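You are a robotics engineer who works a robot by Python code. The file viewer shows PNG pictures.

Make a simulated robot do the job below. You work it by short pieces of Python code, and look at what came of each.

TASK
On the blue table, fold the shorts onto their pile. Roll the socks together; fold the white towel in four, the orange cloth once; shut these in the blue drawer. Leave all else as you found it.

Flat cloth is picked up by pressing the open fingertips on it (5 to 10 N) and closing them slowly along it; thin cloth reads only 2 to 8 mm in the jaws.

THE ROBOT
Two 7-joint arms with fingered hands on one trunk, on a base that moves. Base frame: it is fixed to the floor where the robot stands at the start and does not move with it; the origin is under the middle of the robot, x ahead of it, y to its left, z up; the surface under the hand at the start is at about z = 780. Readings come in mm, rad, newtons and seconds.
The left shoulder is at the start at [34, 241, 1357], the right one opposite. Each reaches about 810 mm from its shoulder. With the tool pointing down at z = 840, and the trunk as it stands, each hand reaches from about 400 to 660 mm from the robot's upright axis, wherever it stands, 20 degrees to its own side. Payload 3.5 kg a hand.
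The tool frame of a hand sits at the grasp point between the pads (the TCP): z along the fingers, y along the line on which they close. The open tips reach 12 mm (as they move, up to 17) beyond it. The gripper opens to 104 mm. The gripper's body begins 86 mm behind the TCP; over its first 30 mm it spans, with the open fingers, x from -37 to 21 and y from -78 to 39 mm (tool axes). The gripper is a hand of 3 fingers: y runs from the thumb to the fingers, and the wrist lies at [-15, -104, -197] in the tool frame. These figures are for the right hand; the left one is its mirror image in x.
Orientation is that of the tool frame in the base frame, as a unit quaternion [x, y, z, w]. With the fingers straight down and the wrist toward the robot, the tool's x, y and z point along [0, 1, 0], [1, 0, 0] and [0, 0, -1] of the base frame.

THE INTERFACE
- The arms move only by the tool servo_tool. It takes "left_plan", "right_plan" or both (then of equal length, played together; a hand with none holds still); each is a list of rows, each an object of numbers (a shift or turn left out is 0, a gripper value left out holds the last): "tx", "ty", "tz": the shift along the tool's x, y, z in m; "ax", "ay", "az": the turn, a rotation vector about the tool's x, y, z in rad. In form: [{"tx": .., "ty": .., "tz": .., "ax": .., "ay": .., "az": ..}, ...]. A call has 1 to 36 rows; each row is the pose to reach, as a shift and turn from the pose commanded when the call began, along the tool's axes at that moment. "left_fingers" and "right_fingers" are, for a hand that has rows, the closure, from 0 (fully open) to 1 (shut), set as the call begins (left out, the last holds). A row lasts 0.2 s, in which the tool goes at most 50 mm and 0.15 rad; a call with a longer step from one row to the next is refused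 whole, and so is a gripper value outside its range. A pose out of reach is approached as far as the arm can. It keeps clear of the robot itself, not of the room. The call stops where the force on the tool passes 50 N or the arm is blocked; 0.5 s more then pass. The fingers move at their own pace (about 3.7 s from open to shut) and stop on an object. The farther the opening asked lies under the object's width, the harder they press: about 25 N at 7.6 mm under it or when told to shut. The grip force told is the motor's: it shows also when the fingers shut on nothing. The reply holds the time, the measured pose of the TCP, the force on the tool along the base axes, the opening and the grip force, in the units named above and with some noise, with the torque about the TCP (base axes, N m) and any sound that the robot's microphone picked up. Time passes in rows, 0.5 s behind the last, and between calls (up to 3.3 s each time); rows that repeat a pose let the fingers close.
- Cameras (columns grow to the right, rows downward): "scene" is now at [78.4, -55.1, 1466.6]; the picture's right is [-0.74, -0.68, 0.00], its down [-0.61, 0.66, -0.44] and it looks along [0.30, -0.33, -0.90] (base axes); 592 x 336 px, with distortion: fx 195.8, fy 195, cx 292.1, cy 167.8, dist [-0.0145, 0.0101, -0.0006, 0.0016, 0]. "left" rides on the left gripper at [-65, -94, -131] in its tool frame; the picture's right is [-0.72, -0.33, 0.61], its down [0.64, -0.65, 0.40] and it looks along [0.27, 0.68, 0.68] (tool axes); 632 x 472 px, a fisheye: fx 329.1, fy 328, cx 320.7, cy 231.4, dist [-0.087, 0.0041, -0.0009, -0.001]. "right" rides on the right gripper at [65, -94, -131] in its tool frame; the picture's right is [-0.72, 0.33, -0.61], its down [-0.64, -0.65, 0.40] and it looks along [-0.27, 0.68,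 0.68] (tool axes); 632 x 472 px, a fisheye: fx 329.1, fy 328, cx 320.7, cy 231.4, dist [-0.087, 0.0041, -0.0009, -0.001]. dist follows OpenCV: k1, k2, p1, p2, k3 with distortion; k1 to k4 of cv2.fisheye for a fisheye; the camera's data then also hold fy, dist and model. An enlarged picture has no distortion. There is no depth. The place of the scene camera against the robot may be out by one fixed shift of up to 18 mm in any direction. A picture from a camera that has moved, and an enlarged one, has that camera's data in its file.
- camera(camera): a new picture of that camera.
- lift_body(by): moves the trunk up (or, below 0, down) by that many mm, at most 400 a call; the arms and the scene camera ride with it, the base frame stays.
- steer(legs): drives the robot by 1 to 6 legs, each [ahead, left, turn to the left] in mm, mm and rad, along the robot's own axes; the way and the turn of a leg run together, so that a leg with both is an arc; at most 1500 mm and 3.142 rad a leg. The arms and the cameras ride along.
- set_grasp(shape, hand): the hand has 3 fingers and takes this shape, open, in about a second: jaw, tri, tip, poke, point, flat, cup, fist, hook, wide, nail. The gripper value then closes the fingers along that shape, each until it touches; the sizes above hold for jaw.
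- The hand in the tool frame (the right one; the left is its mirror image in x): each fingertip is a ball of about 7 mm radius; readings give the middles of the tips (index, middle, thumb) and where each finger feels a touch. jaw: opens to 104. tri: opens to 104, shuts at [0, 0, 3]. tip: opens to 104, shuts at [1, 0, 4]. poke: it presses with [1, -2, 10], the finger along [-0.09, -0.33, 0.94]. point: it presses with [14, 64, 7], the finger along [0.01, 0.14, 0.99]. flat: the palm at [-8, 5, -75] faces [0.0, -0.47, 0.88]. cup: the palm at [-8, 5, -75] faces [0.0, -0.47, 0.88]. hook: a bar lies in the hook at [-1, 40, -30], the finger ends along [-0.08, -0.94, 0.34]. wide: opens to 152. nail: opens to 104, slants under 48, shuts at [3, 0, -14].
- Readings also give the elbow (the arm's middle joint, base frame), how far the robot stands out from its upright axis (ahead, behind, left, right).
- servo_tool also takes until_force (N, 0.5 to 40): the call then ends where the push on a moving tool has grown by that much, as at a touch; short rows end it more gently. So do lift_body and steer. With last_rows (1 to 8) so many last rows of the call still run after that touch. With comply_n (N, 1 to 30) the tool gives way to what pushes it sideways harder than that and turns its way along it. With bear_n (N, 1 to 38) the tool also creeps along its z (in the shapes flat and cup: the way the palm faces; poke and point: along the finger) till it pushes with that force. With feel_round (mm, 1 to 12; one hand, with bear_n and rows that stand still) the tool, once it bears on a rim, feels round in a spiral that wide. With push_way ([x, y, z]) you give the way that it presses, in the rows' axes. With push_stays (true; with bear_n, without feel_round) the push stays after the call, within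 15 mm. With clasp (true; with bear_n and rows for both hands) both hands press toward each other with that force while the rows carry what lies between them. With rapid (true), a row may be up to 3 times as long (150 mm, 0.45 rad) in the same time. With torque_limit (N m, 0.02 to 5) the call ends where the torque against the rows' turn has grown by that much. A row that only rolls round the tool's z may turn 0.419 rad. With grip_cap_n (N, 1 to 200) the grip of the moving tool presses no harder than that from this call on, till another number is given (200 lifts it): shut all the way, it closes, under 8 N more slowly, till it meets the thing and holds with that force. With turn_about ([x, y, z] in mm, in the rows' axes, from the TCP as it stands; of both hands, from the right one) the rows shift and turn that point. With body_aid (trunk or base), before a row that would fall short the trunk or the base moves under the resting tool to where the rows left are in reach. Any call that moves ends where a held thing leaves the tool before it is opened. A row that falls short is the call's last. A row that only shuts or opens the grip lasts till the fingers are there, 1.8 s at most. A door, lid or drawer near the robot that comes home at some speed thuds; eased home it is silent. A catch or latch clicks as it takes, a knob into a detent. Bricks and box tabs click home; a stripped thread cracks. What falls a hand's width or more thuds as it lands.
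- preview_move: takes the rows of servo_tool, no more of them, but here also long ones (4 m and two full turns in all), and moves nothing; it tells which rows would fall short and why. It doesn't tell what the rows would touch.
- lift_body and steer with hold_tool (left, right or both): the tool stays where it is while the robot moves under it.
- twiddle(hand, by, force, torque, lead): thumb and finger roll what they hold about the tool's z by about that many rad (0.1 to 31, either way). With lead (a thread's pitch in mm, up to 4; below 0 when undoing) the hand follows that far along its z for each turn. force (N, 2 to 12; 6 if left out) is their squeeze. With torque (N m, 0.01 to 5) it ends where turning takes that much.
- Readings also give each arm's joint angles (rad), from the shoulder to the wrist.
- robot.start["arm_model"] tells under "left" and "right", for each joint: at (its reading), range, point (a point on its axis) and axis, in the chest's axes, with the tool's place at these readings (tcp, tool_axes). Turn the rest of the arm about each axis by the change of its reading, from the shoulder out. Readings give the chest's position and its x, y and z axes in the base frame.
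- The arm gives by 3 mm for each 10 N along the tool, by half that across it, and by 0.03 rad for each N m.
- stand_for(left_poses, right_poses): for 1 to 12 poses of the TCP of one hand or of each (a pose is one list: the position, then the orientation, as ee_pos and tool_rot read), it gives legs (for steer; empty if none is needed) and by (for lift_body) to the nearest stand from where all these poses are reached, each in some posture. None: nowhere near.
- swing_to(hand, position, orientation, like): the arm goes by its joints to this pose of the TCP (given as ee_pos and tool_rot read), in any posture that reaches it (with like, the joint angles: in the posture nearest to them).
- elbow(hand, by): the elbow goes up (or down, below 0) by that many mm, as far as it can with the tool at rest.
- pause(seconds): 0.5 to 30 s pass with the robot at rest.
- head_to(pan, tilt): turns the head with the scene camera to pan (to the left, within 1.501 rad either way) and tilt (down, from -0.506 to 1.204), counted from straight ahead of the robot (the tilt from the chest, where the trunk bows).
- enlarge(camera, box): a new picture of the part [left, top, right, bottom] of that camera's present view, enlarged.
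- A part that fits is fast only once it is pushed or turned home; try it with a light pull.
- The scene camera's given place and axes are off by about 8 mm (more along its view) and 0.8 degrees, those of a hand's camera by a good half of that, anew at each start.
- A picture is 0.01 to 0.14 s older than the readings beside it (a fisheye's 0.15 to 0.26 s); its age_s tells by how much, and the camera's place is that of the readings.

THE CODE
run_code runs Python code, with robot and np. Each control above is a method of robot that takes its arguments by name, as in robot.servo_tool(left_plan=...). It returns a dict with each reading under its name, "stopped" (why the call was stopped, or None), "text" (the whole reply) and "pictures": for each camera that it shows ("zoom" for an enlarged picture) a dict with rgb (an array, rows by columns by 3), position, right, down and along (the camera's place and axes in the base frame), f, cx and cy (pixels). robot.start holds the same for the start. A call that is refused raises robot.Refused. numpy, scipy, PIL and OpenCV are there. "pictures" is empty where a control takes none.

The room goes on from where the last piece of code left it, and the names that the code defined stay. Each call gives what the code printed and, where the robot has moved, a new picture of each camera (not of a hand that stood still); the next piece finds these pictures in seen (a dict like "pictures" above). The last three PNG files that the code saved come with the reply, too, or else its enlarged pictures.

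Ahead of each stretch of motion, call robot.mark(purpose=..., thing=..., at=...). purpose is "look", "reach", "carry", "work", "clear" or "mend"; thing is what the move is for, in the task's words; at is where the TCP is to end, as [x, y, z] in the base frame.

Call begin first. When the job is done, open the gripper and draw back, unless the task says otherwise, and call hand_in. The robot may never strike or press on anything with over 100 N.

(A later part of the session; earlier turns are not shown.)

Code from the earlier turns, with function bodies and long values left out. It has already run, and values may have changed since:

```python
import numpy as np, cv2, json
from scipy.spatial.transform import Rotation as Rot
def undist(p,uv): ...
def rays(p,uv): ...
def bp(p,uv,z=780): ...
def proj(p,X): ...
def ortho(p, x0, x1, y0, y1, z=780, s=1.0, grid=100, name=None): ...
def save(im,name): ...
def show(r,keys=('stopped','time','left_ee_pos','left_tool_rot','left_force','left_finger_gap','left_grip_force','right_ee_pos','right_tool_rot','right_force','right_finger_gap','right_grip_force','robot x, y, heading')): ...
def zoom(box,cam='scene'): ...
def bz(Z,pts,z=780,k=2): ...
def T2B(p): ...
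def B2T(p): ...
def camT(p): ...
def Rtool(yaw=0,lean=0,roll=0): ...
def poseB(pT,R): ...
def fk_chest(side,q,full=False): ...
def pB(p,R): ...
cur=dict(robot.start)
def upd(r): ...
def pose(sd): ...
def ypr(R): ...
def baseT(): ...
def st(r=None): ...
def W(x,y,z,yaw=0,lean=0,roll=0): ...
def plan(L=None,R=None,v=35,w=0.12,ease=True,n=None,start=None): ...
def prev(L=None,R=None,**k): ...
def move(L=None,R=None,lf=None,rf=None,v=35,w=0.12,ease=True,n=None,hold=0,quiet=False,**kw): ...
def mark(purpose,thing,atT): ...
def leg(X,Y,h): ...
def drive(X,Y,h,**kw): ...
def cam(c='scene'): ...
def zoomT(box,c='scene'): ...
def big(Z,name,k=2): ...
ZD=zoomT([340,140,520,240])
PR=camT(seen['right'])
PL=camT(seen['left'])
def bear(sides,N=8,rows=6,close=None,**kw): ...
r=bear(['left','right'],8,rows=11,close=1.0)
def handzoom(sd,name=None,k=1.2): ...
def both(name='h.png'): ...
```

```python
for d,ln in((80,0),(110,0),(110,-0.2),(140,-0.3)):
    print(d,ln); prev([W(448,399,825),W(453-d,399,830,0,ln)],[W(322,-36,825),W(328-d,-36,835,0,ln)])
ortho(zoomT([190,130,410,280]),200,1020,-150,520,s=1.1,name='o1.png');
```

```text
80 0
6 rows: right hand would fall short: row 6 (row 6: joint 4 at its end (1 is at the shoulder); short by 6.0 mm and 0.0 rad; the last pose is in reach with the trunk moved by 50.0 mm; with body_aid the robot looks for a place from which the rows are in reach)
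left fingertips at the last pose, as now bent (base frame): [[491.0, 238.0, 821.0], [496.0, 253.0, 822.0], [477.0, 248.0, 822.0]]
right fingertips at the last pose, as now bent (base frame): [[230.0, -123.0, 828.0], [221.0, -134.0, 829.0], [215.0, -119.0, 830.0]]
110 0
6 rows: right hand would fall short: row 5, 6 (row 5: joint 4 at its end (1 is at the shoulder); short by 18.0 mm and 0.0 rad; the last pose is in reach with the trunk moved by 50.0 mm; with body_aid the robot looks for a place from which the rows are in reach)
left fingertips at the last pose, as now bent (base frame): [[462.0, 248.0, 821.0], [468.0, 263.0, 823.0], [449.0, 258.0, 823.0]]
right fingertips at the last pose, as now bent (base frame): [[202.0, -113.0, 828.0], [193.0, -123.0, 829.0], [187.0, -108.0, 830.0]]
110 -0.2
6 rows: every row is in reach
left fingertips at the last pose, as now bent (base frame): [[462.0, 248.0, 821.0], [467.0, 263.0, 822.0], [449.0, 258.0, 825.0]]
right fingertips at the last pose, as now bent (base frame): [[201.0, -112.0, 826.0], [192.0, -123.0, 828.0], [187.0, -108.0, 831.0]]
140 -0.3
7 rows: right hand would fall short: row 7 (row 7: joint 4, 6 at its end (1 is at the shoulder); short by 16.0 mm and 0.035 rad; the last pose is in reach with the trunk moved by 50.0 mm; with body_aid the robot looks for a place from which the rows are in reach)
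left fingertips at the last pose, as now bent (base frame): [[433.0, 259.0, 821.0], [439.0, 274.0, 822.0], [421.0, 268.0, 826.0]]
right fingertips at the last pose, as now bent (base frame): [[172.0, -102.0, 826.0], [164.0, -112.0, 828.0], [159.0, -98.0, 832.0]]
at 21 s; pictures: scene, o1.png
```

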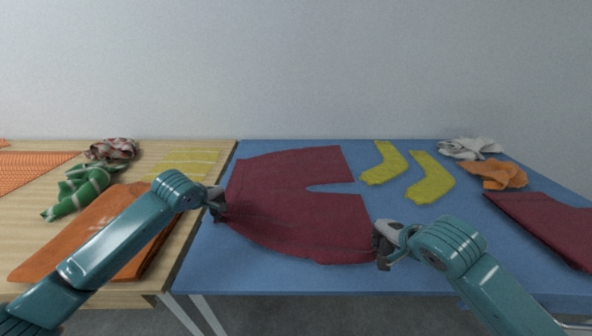

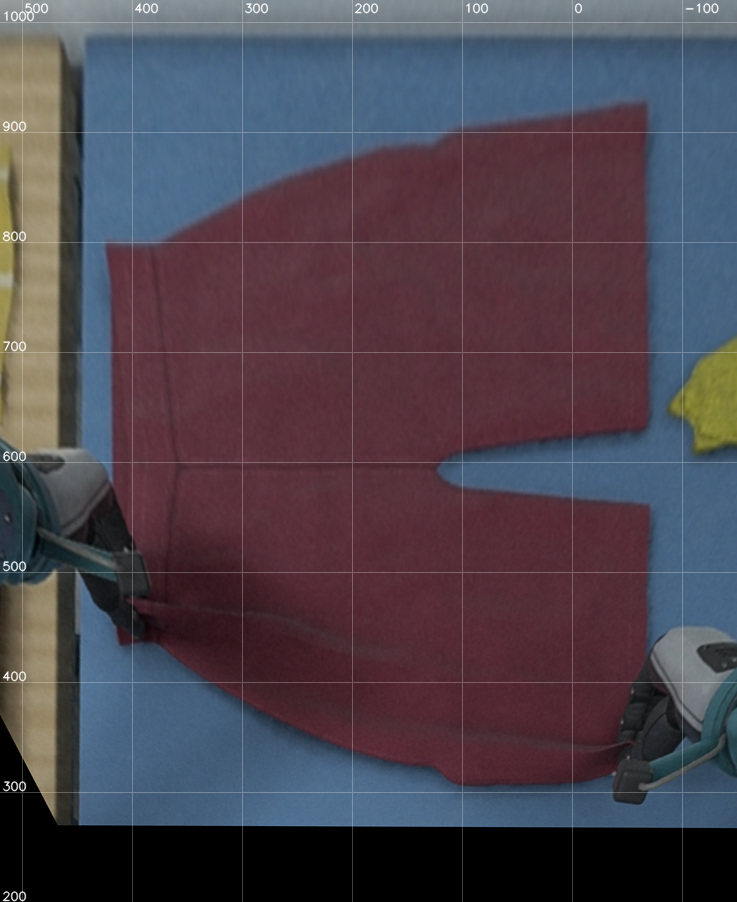

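```python
mark('work','the shorts',[218,-36,835])
r=move([W(448,400,822),W(343,400,832,0,-0.2)],[W(322,-37,822),W(218,-37,835,0,-0.2)],v=20)
both()
ortho(zoomT([190,130,410,280]),200,1020,-150,520,s=1.1,name='o1.png');
```

```text
>> left joints allow a turn about the tool's z of: [3.491, -2.443]
  >> right joints allow a turn about the tool's z of: [1.571, -4.363]
l [342.5 400.6 827.5] ypr [ 0.  -0.2  0. ] F [ 0.1 -1.9 -0.2] gap 0.0 grip 24.8 elb [ 98. 591. 922.]
r [218.4 -37.3 831.8] ypr [ 0.  -0.2 -0. ] F [ 1.2  0.8 -0.5] gap 3.0 grip 25.0 elb [  35. -245.  882.]
base [-171.467  172.772   -0.001] chest [ -91.  175. 1107.] t 23.5
at 24 s; pictures: scene, right, left, h.png, o1.png
```

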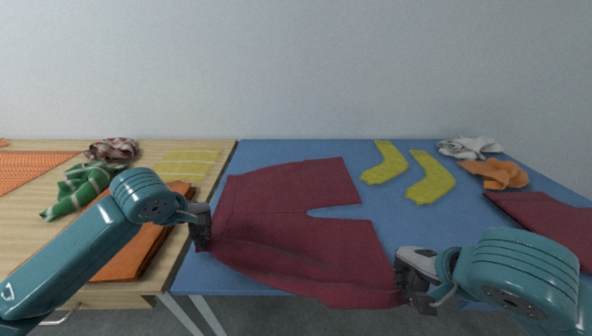

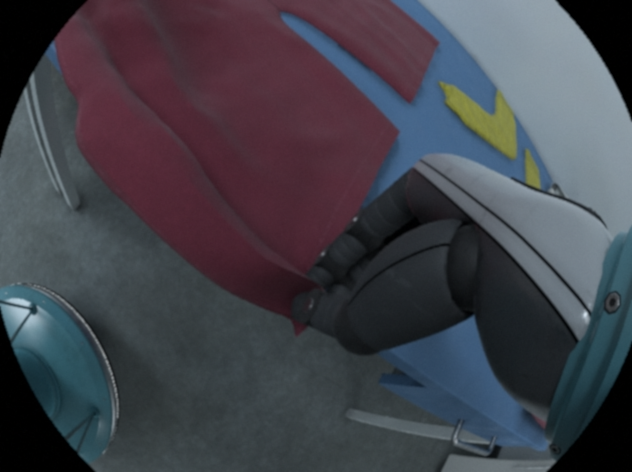

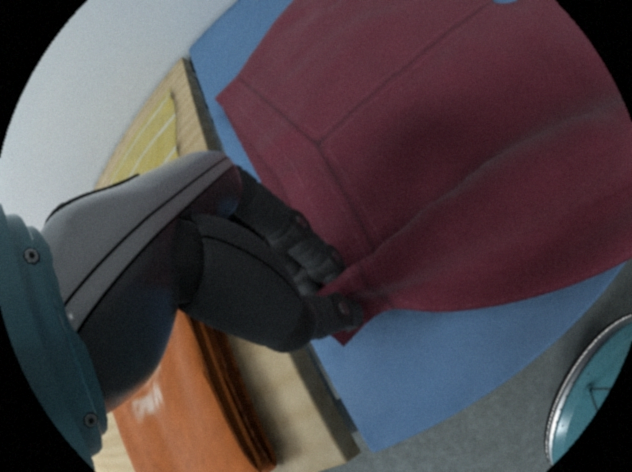

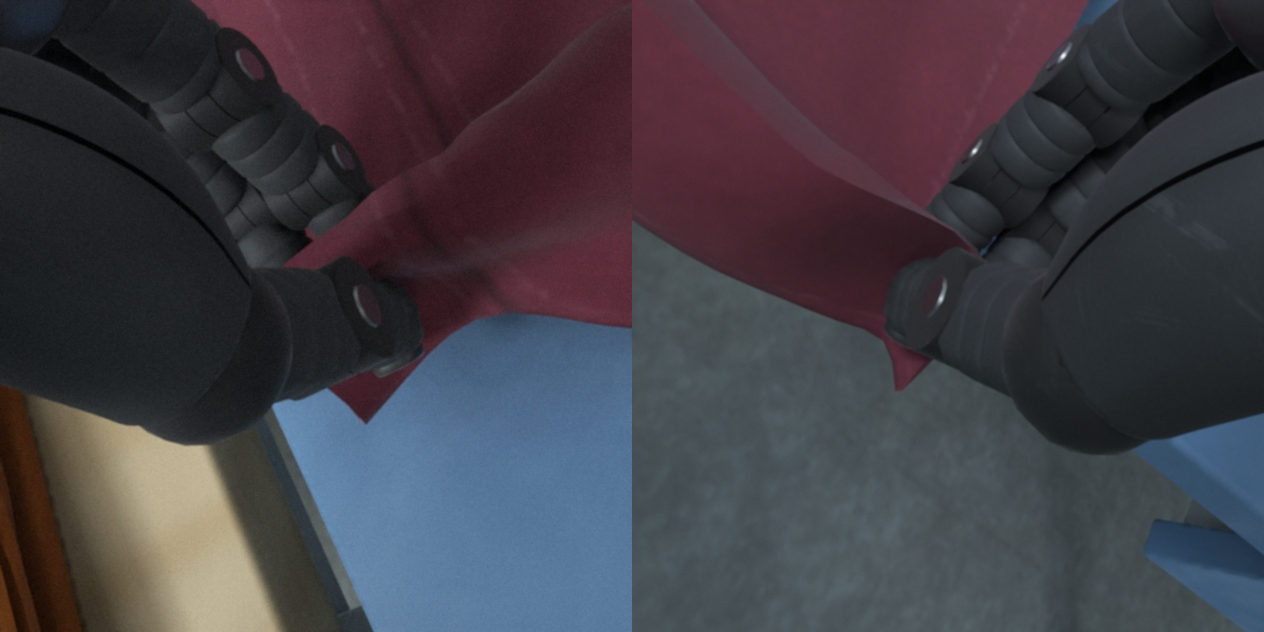

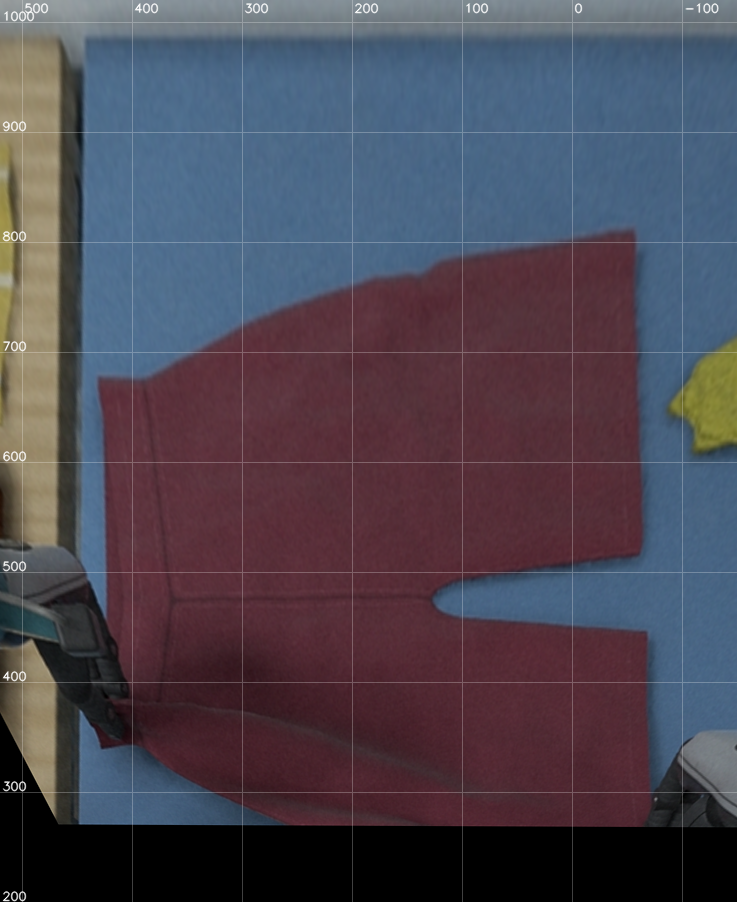

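```python
st()
Zx=zoomT([0,300,260,472],'right'); im=Zx['rgb'].copy()
b=baseT()
for z in (300,500,600,700,780):
    for rr,col in((0,(255,0,0)),(150,(255,255,0)),(225,(0,255,0))):
        if rr and z!=780: continue
        a=np.linspace(0,2*np.pi,90)
        for p in proj(Zx,np.stack([b[0]+rr*np.cos(a),b[1]+rr*np.sin(a),np.full(90,z)],1)):
            if abs(p).max()<2000: cv2.circle(im,(int(p[0]),int(p[1])),2 if rr==0 else 1,col,-1)
save(cv2.resize(im,None,fx=1.5,fy=1.5),'b0.png')
L=[W(375,402,872,0,0.0),W(420,403,900,0,0.1),W(468,404,910,0,0.15),W(505,405,903,0,0.15)]
R=[W(268,-37,920,0,0.1),W(360,-36,992,0,0.3),W(465,-34,1020,0,0.35),W(545,-32,1008,0,0.3)]
prev(L,R,v=25)
```

```text
l [342.5 400.6 827.5] ypr [ 0.  -0.2  0. ] F [ 0.1 -1.9 -0.2] gap 0.0 grip 24.8 elb [ 98. 591. 922.]
r [218.4 -37.3 831.8] ypr [ 0.  -0.2 -0. ] F [ 1.2  0.8 -0.5] gap 3.0 grip 25.0 elb [  35. -245.  882.]
base [-171.467  172.772   -0.001] chest [ -91.  175. 1107.] t 23.5
19 rows: right hand would fall short: row 1, 2, 3, 4, 5, 6, 7 (row 1: joint 4, 6 at its end (1 is at the shoulder); short by 5.0 mm and 0.017 rad; another posture of the arm reaches the last pose; with body_aid the robot looks for a place from which the rows are in reach)
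left fingertips at the last pose, as now bent (base frame): [[617.0, 195.0, 899.0], [623.0, 211.0, 900.0], [604.0, 206.0, 897.0]]
right fingertips at the last pose, as now bent (base frame): [[511.0, -223.0, 1006.0], [500.0, -234.0, 1005.0], [497.0, -220.0, 1004.0]]
at 24 s; pictures: scene, b0.png
```

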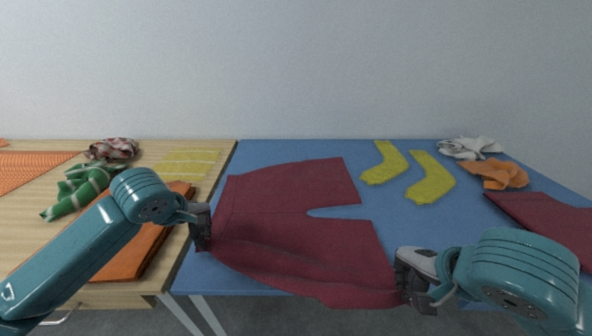

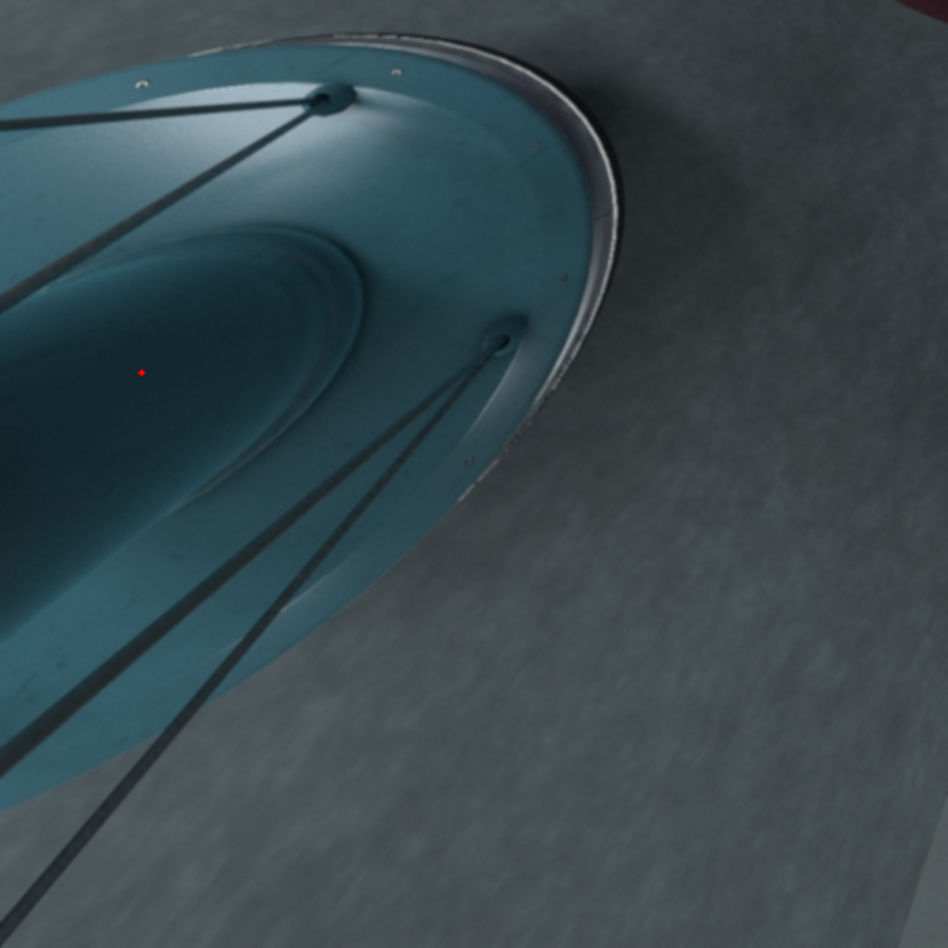

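```python
L=[W(385,402,865,0,-0.1),W(425,403,893,0,0.05),W(468,404,908,0,0.15),W(505,405,903,0,0.15)]
R=[W(300,-37,895,0,-0.08),W(385,-36,965,0,0.18),W(470,-34,1012,0,0.35),W(545,-32,1008,0,0.3)]
r=prev(L,R,v=25)
if 'every row' in r['text']:
    mark('work','the shorts',[545,-32,1008])
    r=move(L,R,v=25)
```

```text
18 rows: every row is in reach
left fingertips at the last pose, as now bent (base frame): [[617.0, 195.0, 899.0], [623.0, 211.0, 900.0], [604.0, 206.0, 897.0]]
right fingertips at the last pose, as now bent (base frame): [[511.0, -223.0, 1006.0], [500.0, -234.0, 1005.0], [497.0, -220.0, 1004.0]]
  >> left joints allow a turn about the tool's z of: [1.571, -1.92]
  >> right joints allow a turn about the tool's z of: [1.571, -1.396]
l [505.1 404.6 903.1] ypr [ 0.    0.15 -0.  ] F [ 0.1 -1.1 -0.4] gap 0.0 grip 25.0 elb [158. 551. 959.]
r [ 545.3  -32.6 1005.8] ypr [ 0.    0.3  -0.01] F [-0.9  1.7 -0.3] gap 2.7 grip 25.2 elb [ 193. -189. 1022.]
base [-171.467  172.772   -0.001] chest [ -91.  175. 1108.] t 27.9
at 28 s; pictures: scene, right, left
```

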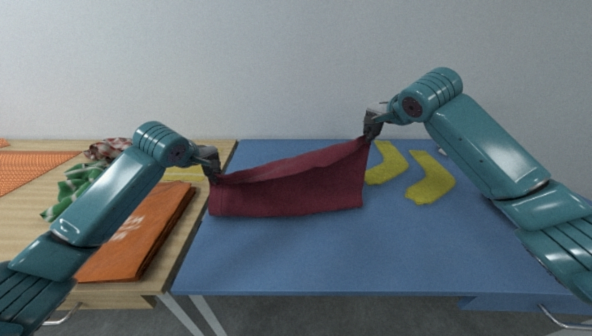

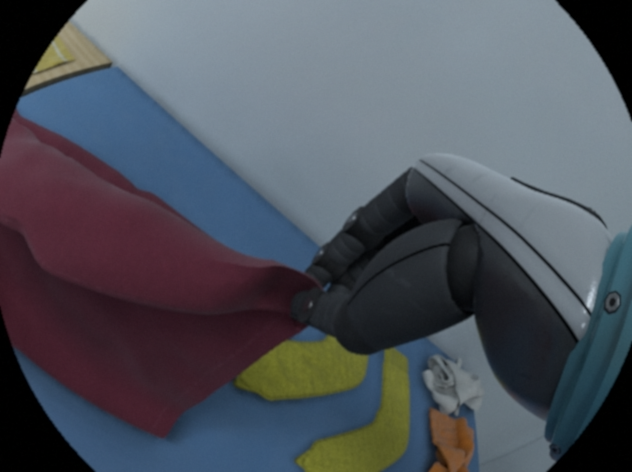

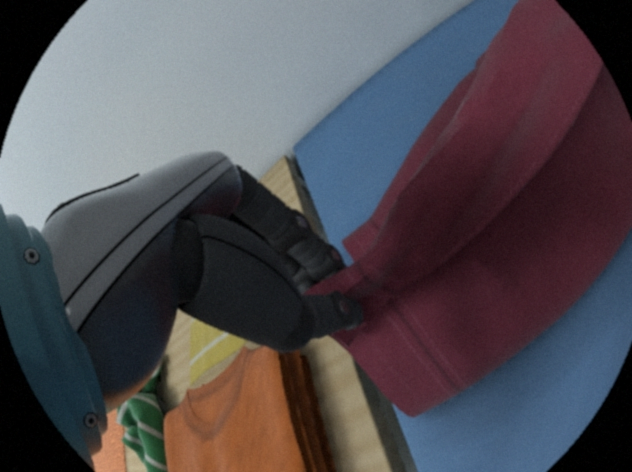

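```python
r=drive(5,180,0.0,hold_tool='both')
Z=zoomT([130,60,470,300]); big(Z,'b0.png')
```

```text
l [502.1 404.2 903.2] ypr [ 0.    0.15 -0.  ] F [ 0.3 -0.9 -0.5] gap 0.0 grip 25.0 elb [251. 621. 930.]
r [ 542.5  -33.  1006.3] ypr [ 0.    0.3  -0.01] F [-0.5  1.4  0.3] gap 2.7 grip 25.1 elb [ 306. -254.  992.]
base [  5.508 180.006  -0.006] chest [  82.  181. 1107.] t 32.2
at 32 s; pictures: scene, b0.png
```

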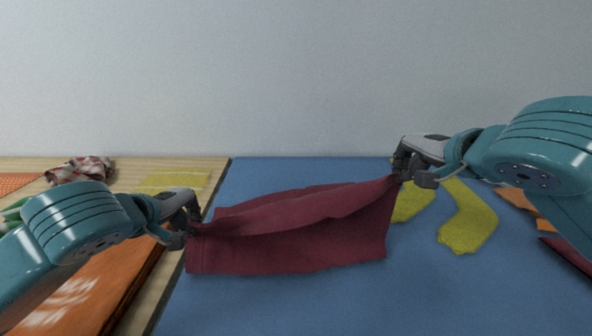

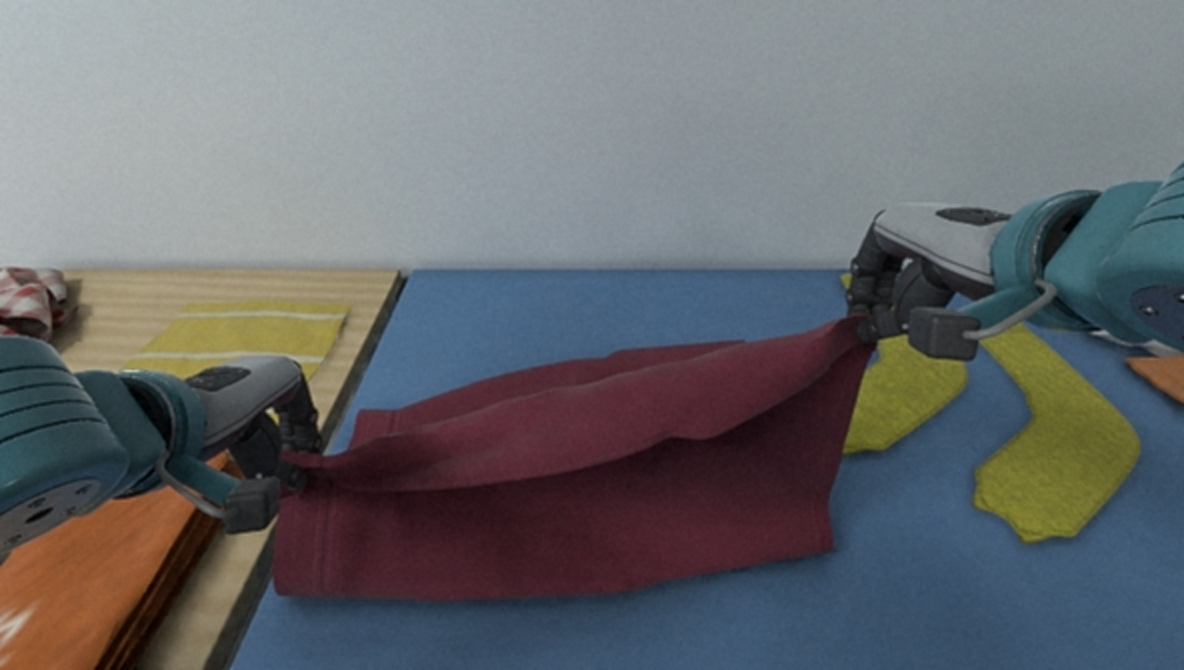

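```python
print(bz(Z,[[360,410],[745,341],[277,595],[832,550]],783))
L=[W(545,406,885,0,0.0),W(580,407,852,0,-0.2),W(598,407,818,0,-0.35)]
R=[W(620,-31,962,0,0.15),W(688,-30,885,0,-0.08),W(724,-30,818,0,-0.2)]
r=prev(L,R,v=25)
if 'every row' in r['text']:
    mark('work','the shorts',[724,-30,818])
    r=move(L,R,v=25)
    Z=zoomT([130,120,430,300]); big(Z,'b0.png')
    ortho(Z,300,1000,-150,520,s=1.1,z=785,name='o1.png');
    both()
```

```text
[[671. 430. 783.]
 [797. -58. 783.]
 [458. 434. 783.]
 [497. -59. 783.]]
13 rows: every row is in reach
left fingertips at the last pose, as now bent (base frame): [[703.0, 165.0, 812.0], [709.0, 181.0, 814.0], [690.0, 176.0, 818.0]]
right fingertips at the last pose, as now bent (base frame): [[678.0, -281.0, 813.0], [669.0, -293.0, 815.0], [665.0, -278.0, 818.0]]
  >> left joints allow a turn about the tool's z of: [1.396, -1.571]
  >> right joints allow a turn about the tool's z of: [0.524, -0.349]
l [598.6 406.3 818.2] ypr [ 0.   -0.35 -0.01] F [-0.2 -2.1  0.2] gap 0.0 grip 24.9 elb [332. 544. 949.]
r [724.2 -28.9 818.3] ypr [ 0.01 -0.2   0.  ] F [-0.1  1.6  0.3] gap 2.7 grip 25.3 elb [ 388. -105. 1015.]
base [  5.508 180.006  -0.006] chest [  83.  181. 1107.] t 35.4
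at 35 s; pictures: scene, right, left, b0.png, o1.png, h.png
```

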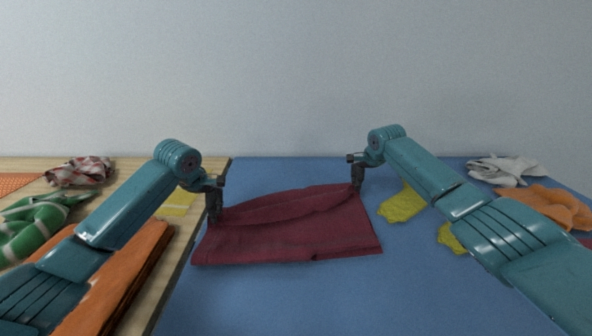

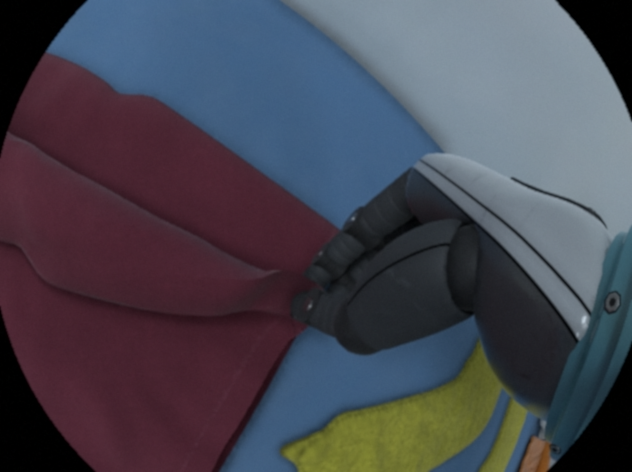

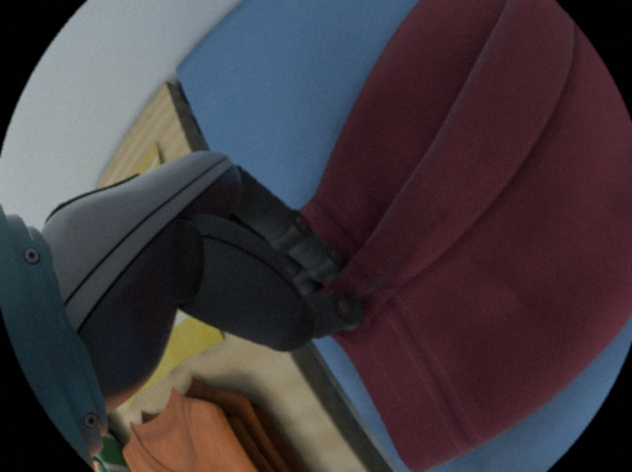

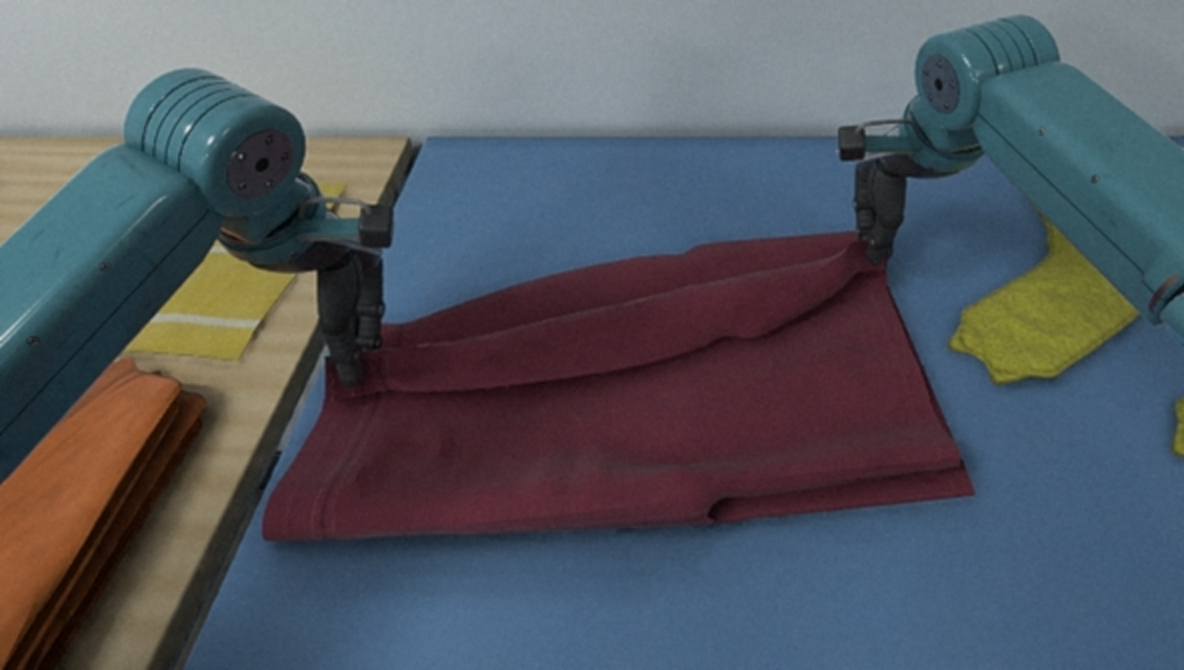

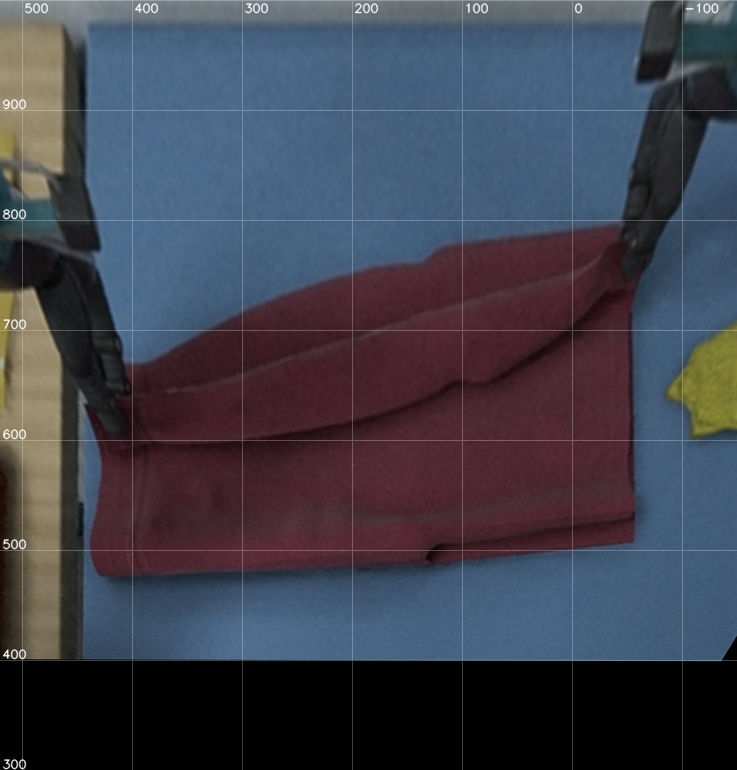

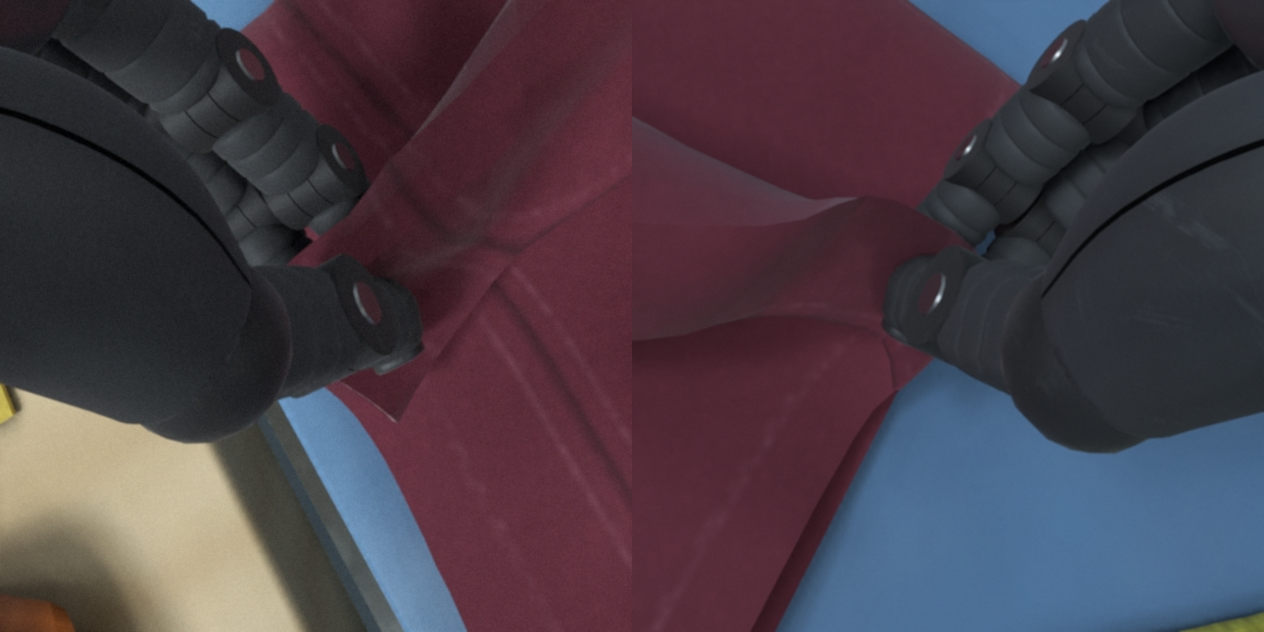

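```python
mark('clear','the shorts',[724,-30,818])
r=move([W(600,407,820,0,-0.2)],[W(724,-30,820,0,-0.1)],lf=0.2,rf=0.2,n=8)
Z=zoomT([130,120,430,300]); big(Z,'b0.png')
```

```text
>> left joints allow a turn about the tool's z of: [1.745, -1.92]
  >> right joints allow a turn about the tool's z of: [0.873, -0.698]
l [599.7 407.5 819.8] ypr [-0.   -0.2   0.01] F [-0.4 -0.1  0.2] gap 84.4 grip 0.1 elb [315. 560. 937.]
r [724.5 -30.4 819.4] ypr [-0.  -0.1  0. ] F [ 0.2 -0.5 -0.1] gap 83.6 grip 0.1 elb [ 375. -128.  993.]
base [  5.508 180.006  -0.006] chest [  83.  181. 1107.] t 37.3
at 37 s; pictures: scene, right, left, b0.png
```

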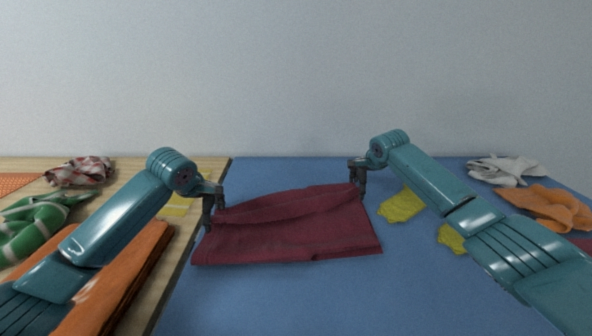

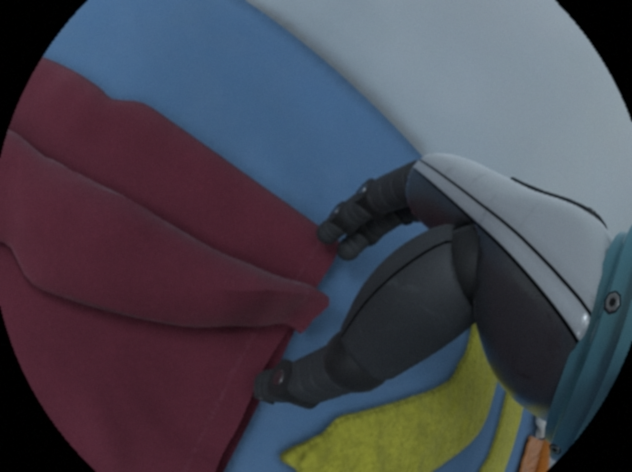

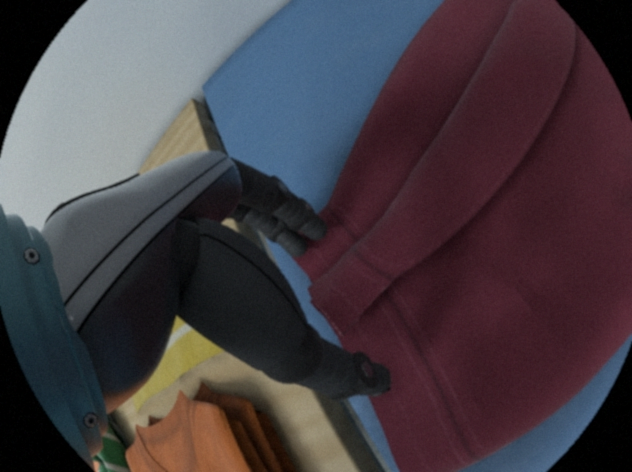

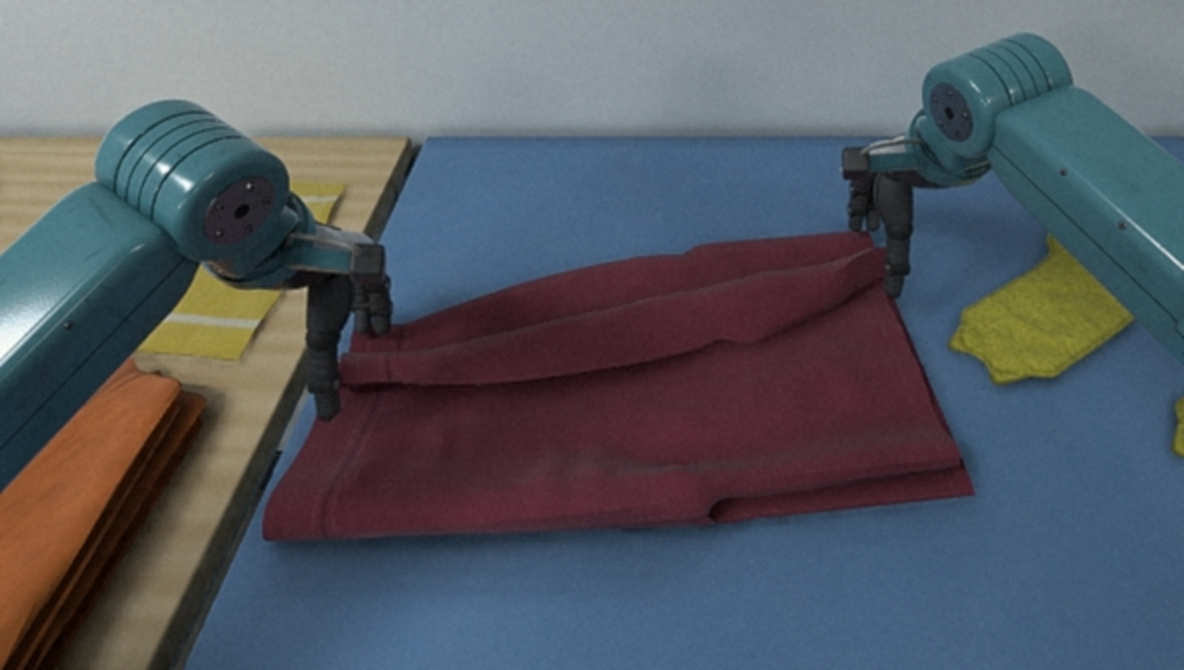

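```python
def tri(obs):
    A=np.zeros((3,3));b=np.zeros(3);ds=[]
    for p,uv in obs:
        d=rays(p,uv)[0]; M=np.eye(3)-np.outer(d,d); A+=M; b+=M@p['position']; ds.append((M,p['position']))
    X=np.linalg.solve(A,b); return X.round(1),[round(float(np.linalg.norm(M@(X-c))),1) for M,c in ds]
def u2(uv,k=2): return (np.array(uv,float)+0.5)/k-0.5
PR=camT(seen['right']); PL=camT(seen['left'])
print('notch',tri([(PR,[14,245]),(Z,u2([724,340]))]))
print('L waistband seam at flap edge',tri([(PL,[392,285]),(Z,u2([403,384]))]))
print('far waist corner',bp(PL,[[297,262]],783))
both()
```

```text
notch (array([637.7, 110.9, 801.4]), [2.8, 2.8])
L waistband seam at flap edge (array([591.4, 373.2, 798.4]), [8.1, 8.1])
far waist corner [[650.71139943 432.39649185 783.        ]]
at 37 s; pictures: h.png
```

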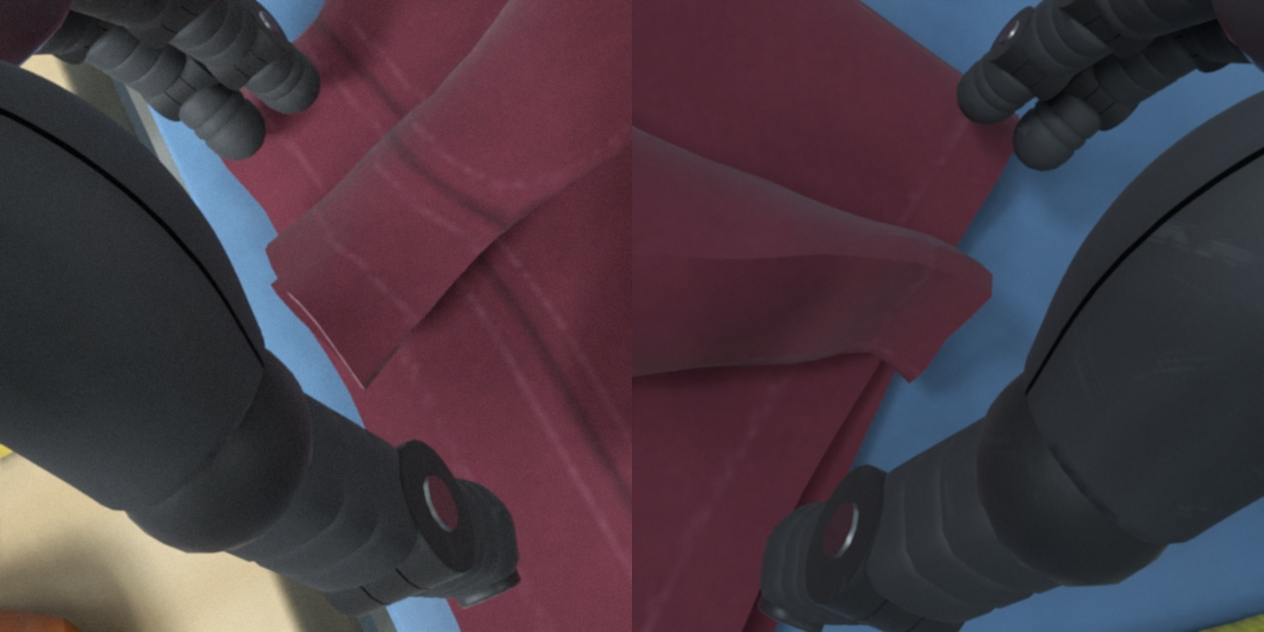

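```python
def tipW(x,y,z,yaw=0,lean=0,roll=0,tip=(0,-49,2.5)):
    R=Rtool(yaw,lean,roll); return (np.array([x,y,z],float)-R@np.array(tip,float),R)
L=[tipW(555,350,822,0,0.2),tipW(570,322,799,0,0.4),tipW(640,322,799,0,0.45),tipW(700,322,799,0,0.45),tipW(712,322,830,0,0.45)]
R=[tipW(640,10,825,0,0.25),tipW(640,45,799,0,0.45),tipW(710,45,799,0,0.5),tipW(768,45,799,0,0.55),tipW(778,45,830,0,0.55)]
r=prev(L,R,v=16)
if 'every row' in r['text']:
    mark('work','the shorts',R[-1][0])
    r=move(L,R,v=16)
    Z=zoomT([130,120,430,300]); big(Z,'b0.png')
    ortho(Z,300,1000,-150,520,s=1.1,z=785,name='o1.png');
```

```text
19 rows: every row is in reach
left fingertips at the last pose, as now bent (base frame): [[860.0, 17.0, 872.0], [866.0, 33.0, 872.0], [779.0, 54.0, 830.0]]
right fingertips at the last pose, as now bent (base frame): [[825.0, -252.0, 879.0], [820.0, -269.0, 880.0], [744.0, -229.0, 829.0]]
  >> left joints allow a turn about the tool's z of: [1.571, -1.396]
  >> right joints allow a turn about the tool's z of: [0.698, -0.349]
l [755.  321.6 853.7] ypr [-0.    0.45 -0.  ] F [ 0.5  1.  -1.3] gap 84.4 grip 0.1 elb [346. 489. 936.]
r [817.9  44.8 857.8] ypr [ 0.    0.55 -0.01] F [-0.8  0.4  1.6] gap 82.8 grip 0.0 elb [374. -89. 971.]
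base [  5.508 180.006  -0.006] chest [  83.  181. 1107.] t 41.6
at 42 s; pictures: scene, right, left, b0.png, o1.png
```

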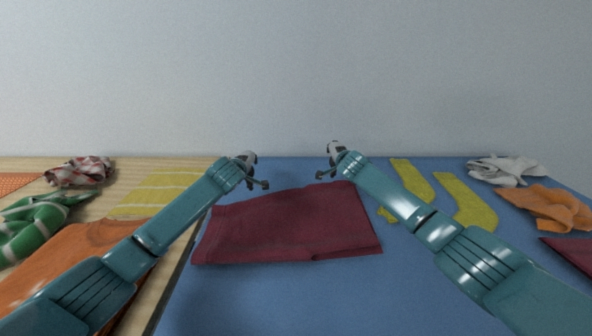

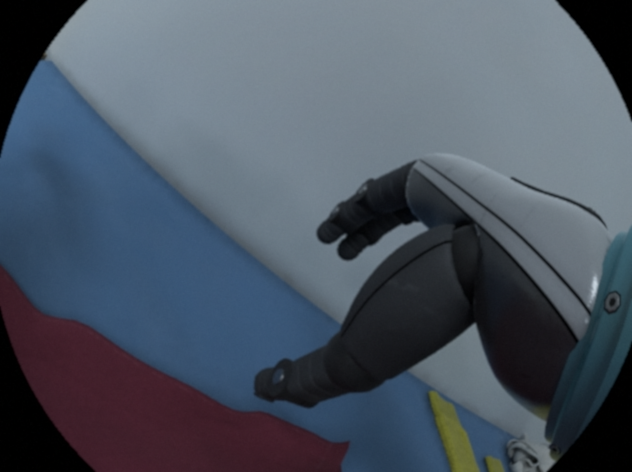

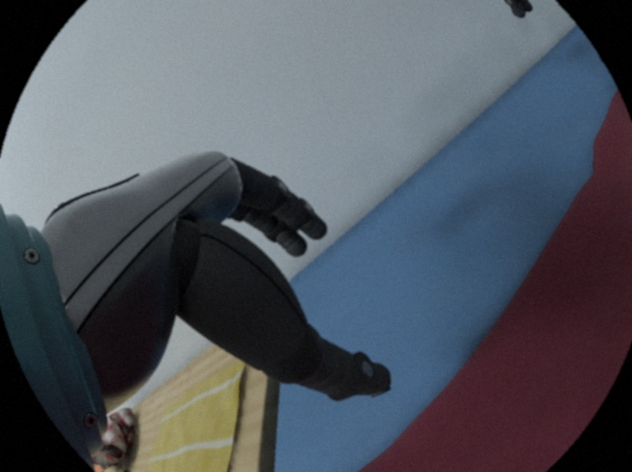

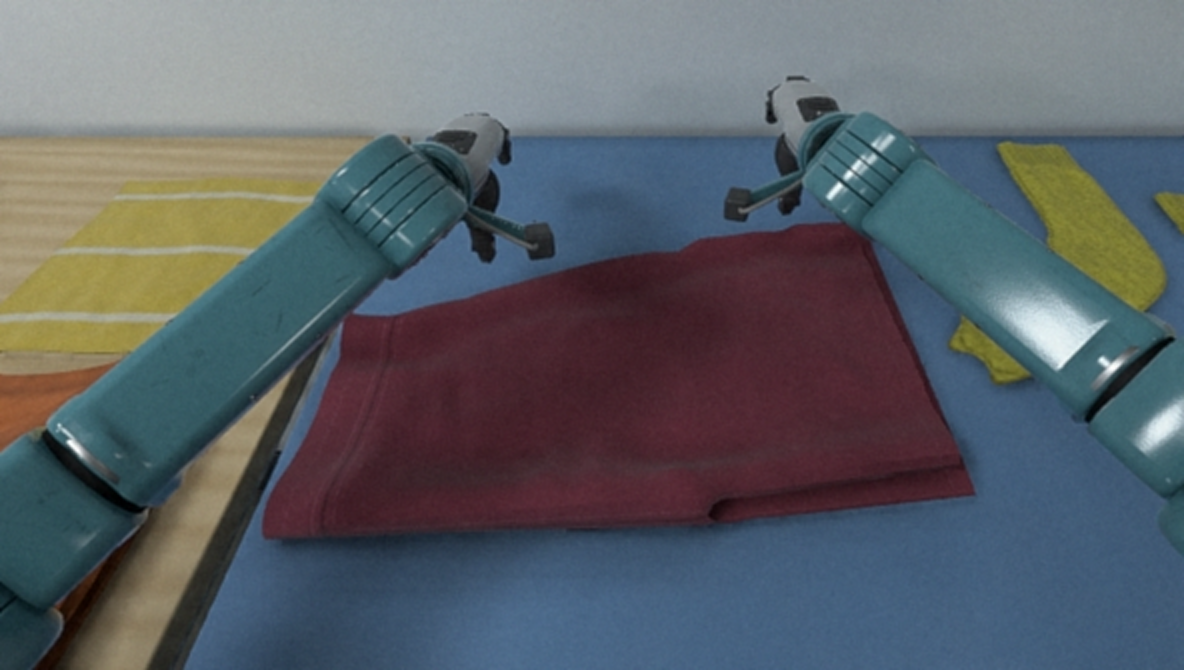

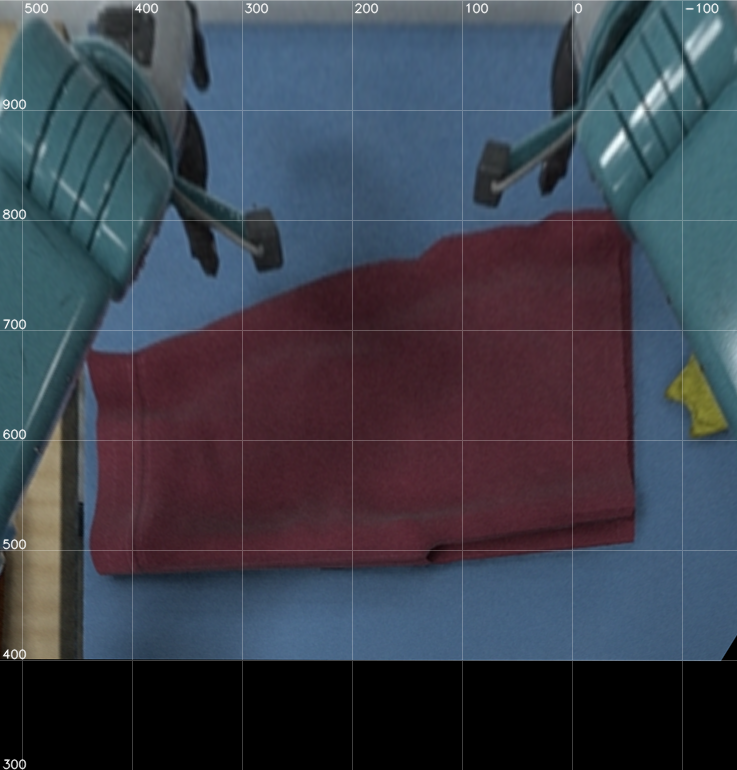

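```python
def Rz(a): return Rot.from_euler('z',a).as_matrix()
def remap(w,bto,bfrom=None):
    # pose w as wanted with the base at bto -> the same pose relative to the base as it stands now
    b=baseT() if bfrom is None else np.array(bfrom)
    M=Rz(b[2]-bto[2]); p=M@(w[0]-np.array([bto[0],bto[1],0]))+np.array([b[0],b[1],0])
    return (p,M@w[1])
def pv(L,R):
    pl=plan(L,R,v=45,w=0.14,ease=False)
    if len(next(iter(pl.values())))>36:
        pl={k:v[1::2]+[v[-1]] for k,v in pl.items()}
    r=robot.preview_move(**pl); return r['text'].split('\n')[0] if 'every row' in r['text'] else ' | '.join(l for l in r['text'].split('\n') if 'fingertips' not in l)
for bto in ((10,230,0.5),(10,200,0.65),(10,260,0.4),(10,170,0.8)):
    gl=W(515,404,795,1.571-0.45); gr=W(648,404,795,1.571+0.45)
    hl=W(515,404,860,1.571-0.45); hr=W(648,404,860,1.571+0.45)
    print(bto,remap(hl,bto)[0].round(),remap(hr,bto)[0].round(),pv([remap(hl,bto),remap(gl,bto)],[remap(hr,bto),remap(gr,bto)]))
print('cabinet corner',[bz(ZD,[[958,385]],z)[0] for z in(0,400,600,700,800)])
```

```text
(10, 230, 0.5) [532.  87. 860.] [648.  23. 860.] every row is in reach
(10, 200, 0.65) [530.  34. 860.] [636. -47. 860.] left hand would fall short: row 19, 20, 21 (row 19: joint 2 at its end (1 is at the shoulder); short by 4.0 mm and 0.0 rad; the last pose is in reach with the trunk moved by -100.0 mm; with body_aid the robot looks for a place from which the rows are in reach)
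(10, 260, 0.4) [526. 113. 860.] [649.  60. 860.] every row is in reach
(10, 170, 0.8) [524. -22. 860.] [ 616. -118.  860.] left hand would fall short: row 12, 13, 14, 15, 16, 17, 18, 19 (row 12: joint 2 at its end (1 is at the shoulder); short by 19.0 mm and 0.017 rad; no clear posture reaches the last pose from here; it does with the base -71.0 mm ahead and -71.0 to the left and the trunk moved by -150.0; with body_aid the robot looks for a place from which the rows are in reach)
cabinet corner [array([  267., -1597.,     0.]), array([  179., -1124.,   400.]), array([ 136., -887.,  600.]), array([ 114., -769.,  700.]), array([  92., -651.,  800.])]
at 42 s; pictures: scene
```

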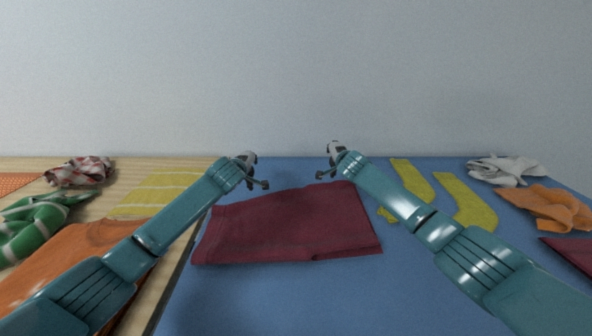

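```python
bto=(10,260,0.4)
hl=W(515,398,865,1.571-0.45); hr=W(648,398,865,1.571+0.45)
mark('reach','the shorts',[648,404,797])
r=move([remap(hl,bto)],[remap(hr,bto)],lf=0.47,rf=0.47,v=45,w=0.14)
b=baseT()
for sd in('left','right'):
    e=B2T(cur[sd+'_elbow']); print(sd,'elbow after turn',(Rz(bto[2]-b[2])@(e-[b[0],b[1],0])+[bto[0],bto[1],0]).round(), cur[sd+'_joint angles'])
```

```text
>> left joints allow a turn about the tool's z of: [3.142, -0.349]
  >> right joints allow a turn about the tool's z of: [1.396, 0.0]
l [523.9 107.  863.8] ypr [0.72 0.   0.  ] F [-0.2  0.7  0.2] gap 54.7 grip 0.0 elb [ 383.  323. 1044.]
r [646.1  54.3 864.6] ypr [ 1.62  0.01 -0.01] F [ 0.3 -0.5  0.6] gap 54.7 grip 0.0 elb [ 394. -121. 1053.]
base [  5.508 180.006  -0.006] chest [  82.  181. 1108.] t 45.1
left elbow after turn [ 300.  540. 1044.] [1.569, -0.234, -1.461, 1.269, 0.745, -2.011, 2.049]
right elbow after turn [ 486.  137. 1053.] [1.578, 0.29, -1.14, 0.702, 1.78, -1.44, -1.288]
at 45 s; pictures: scene, right, left
```

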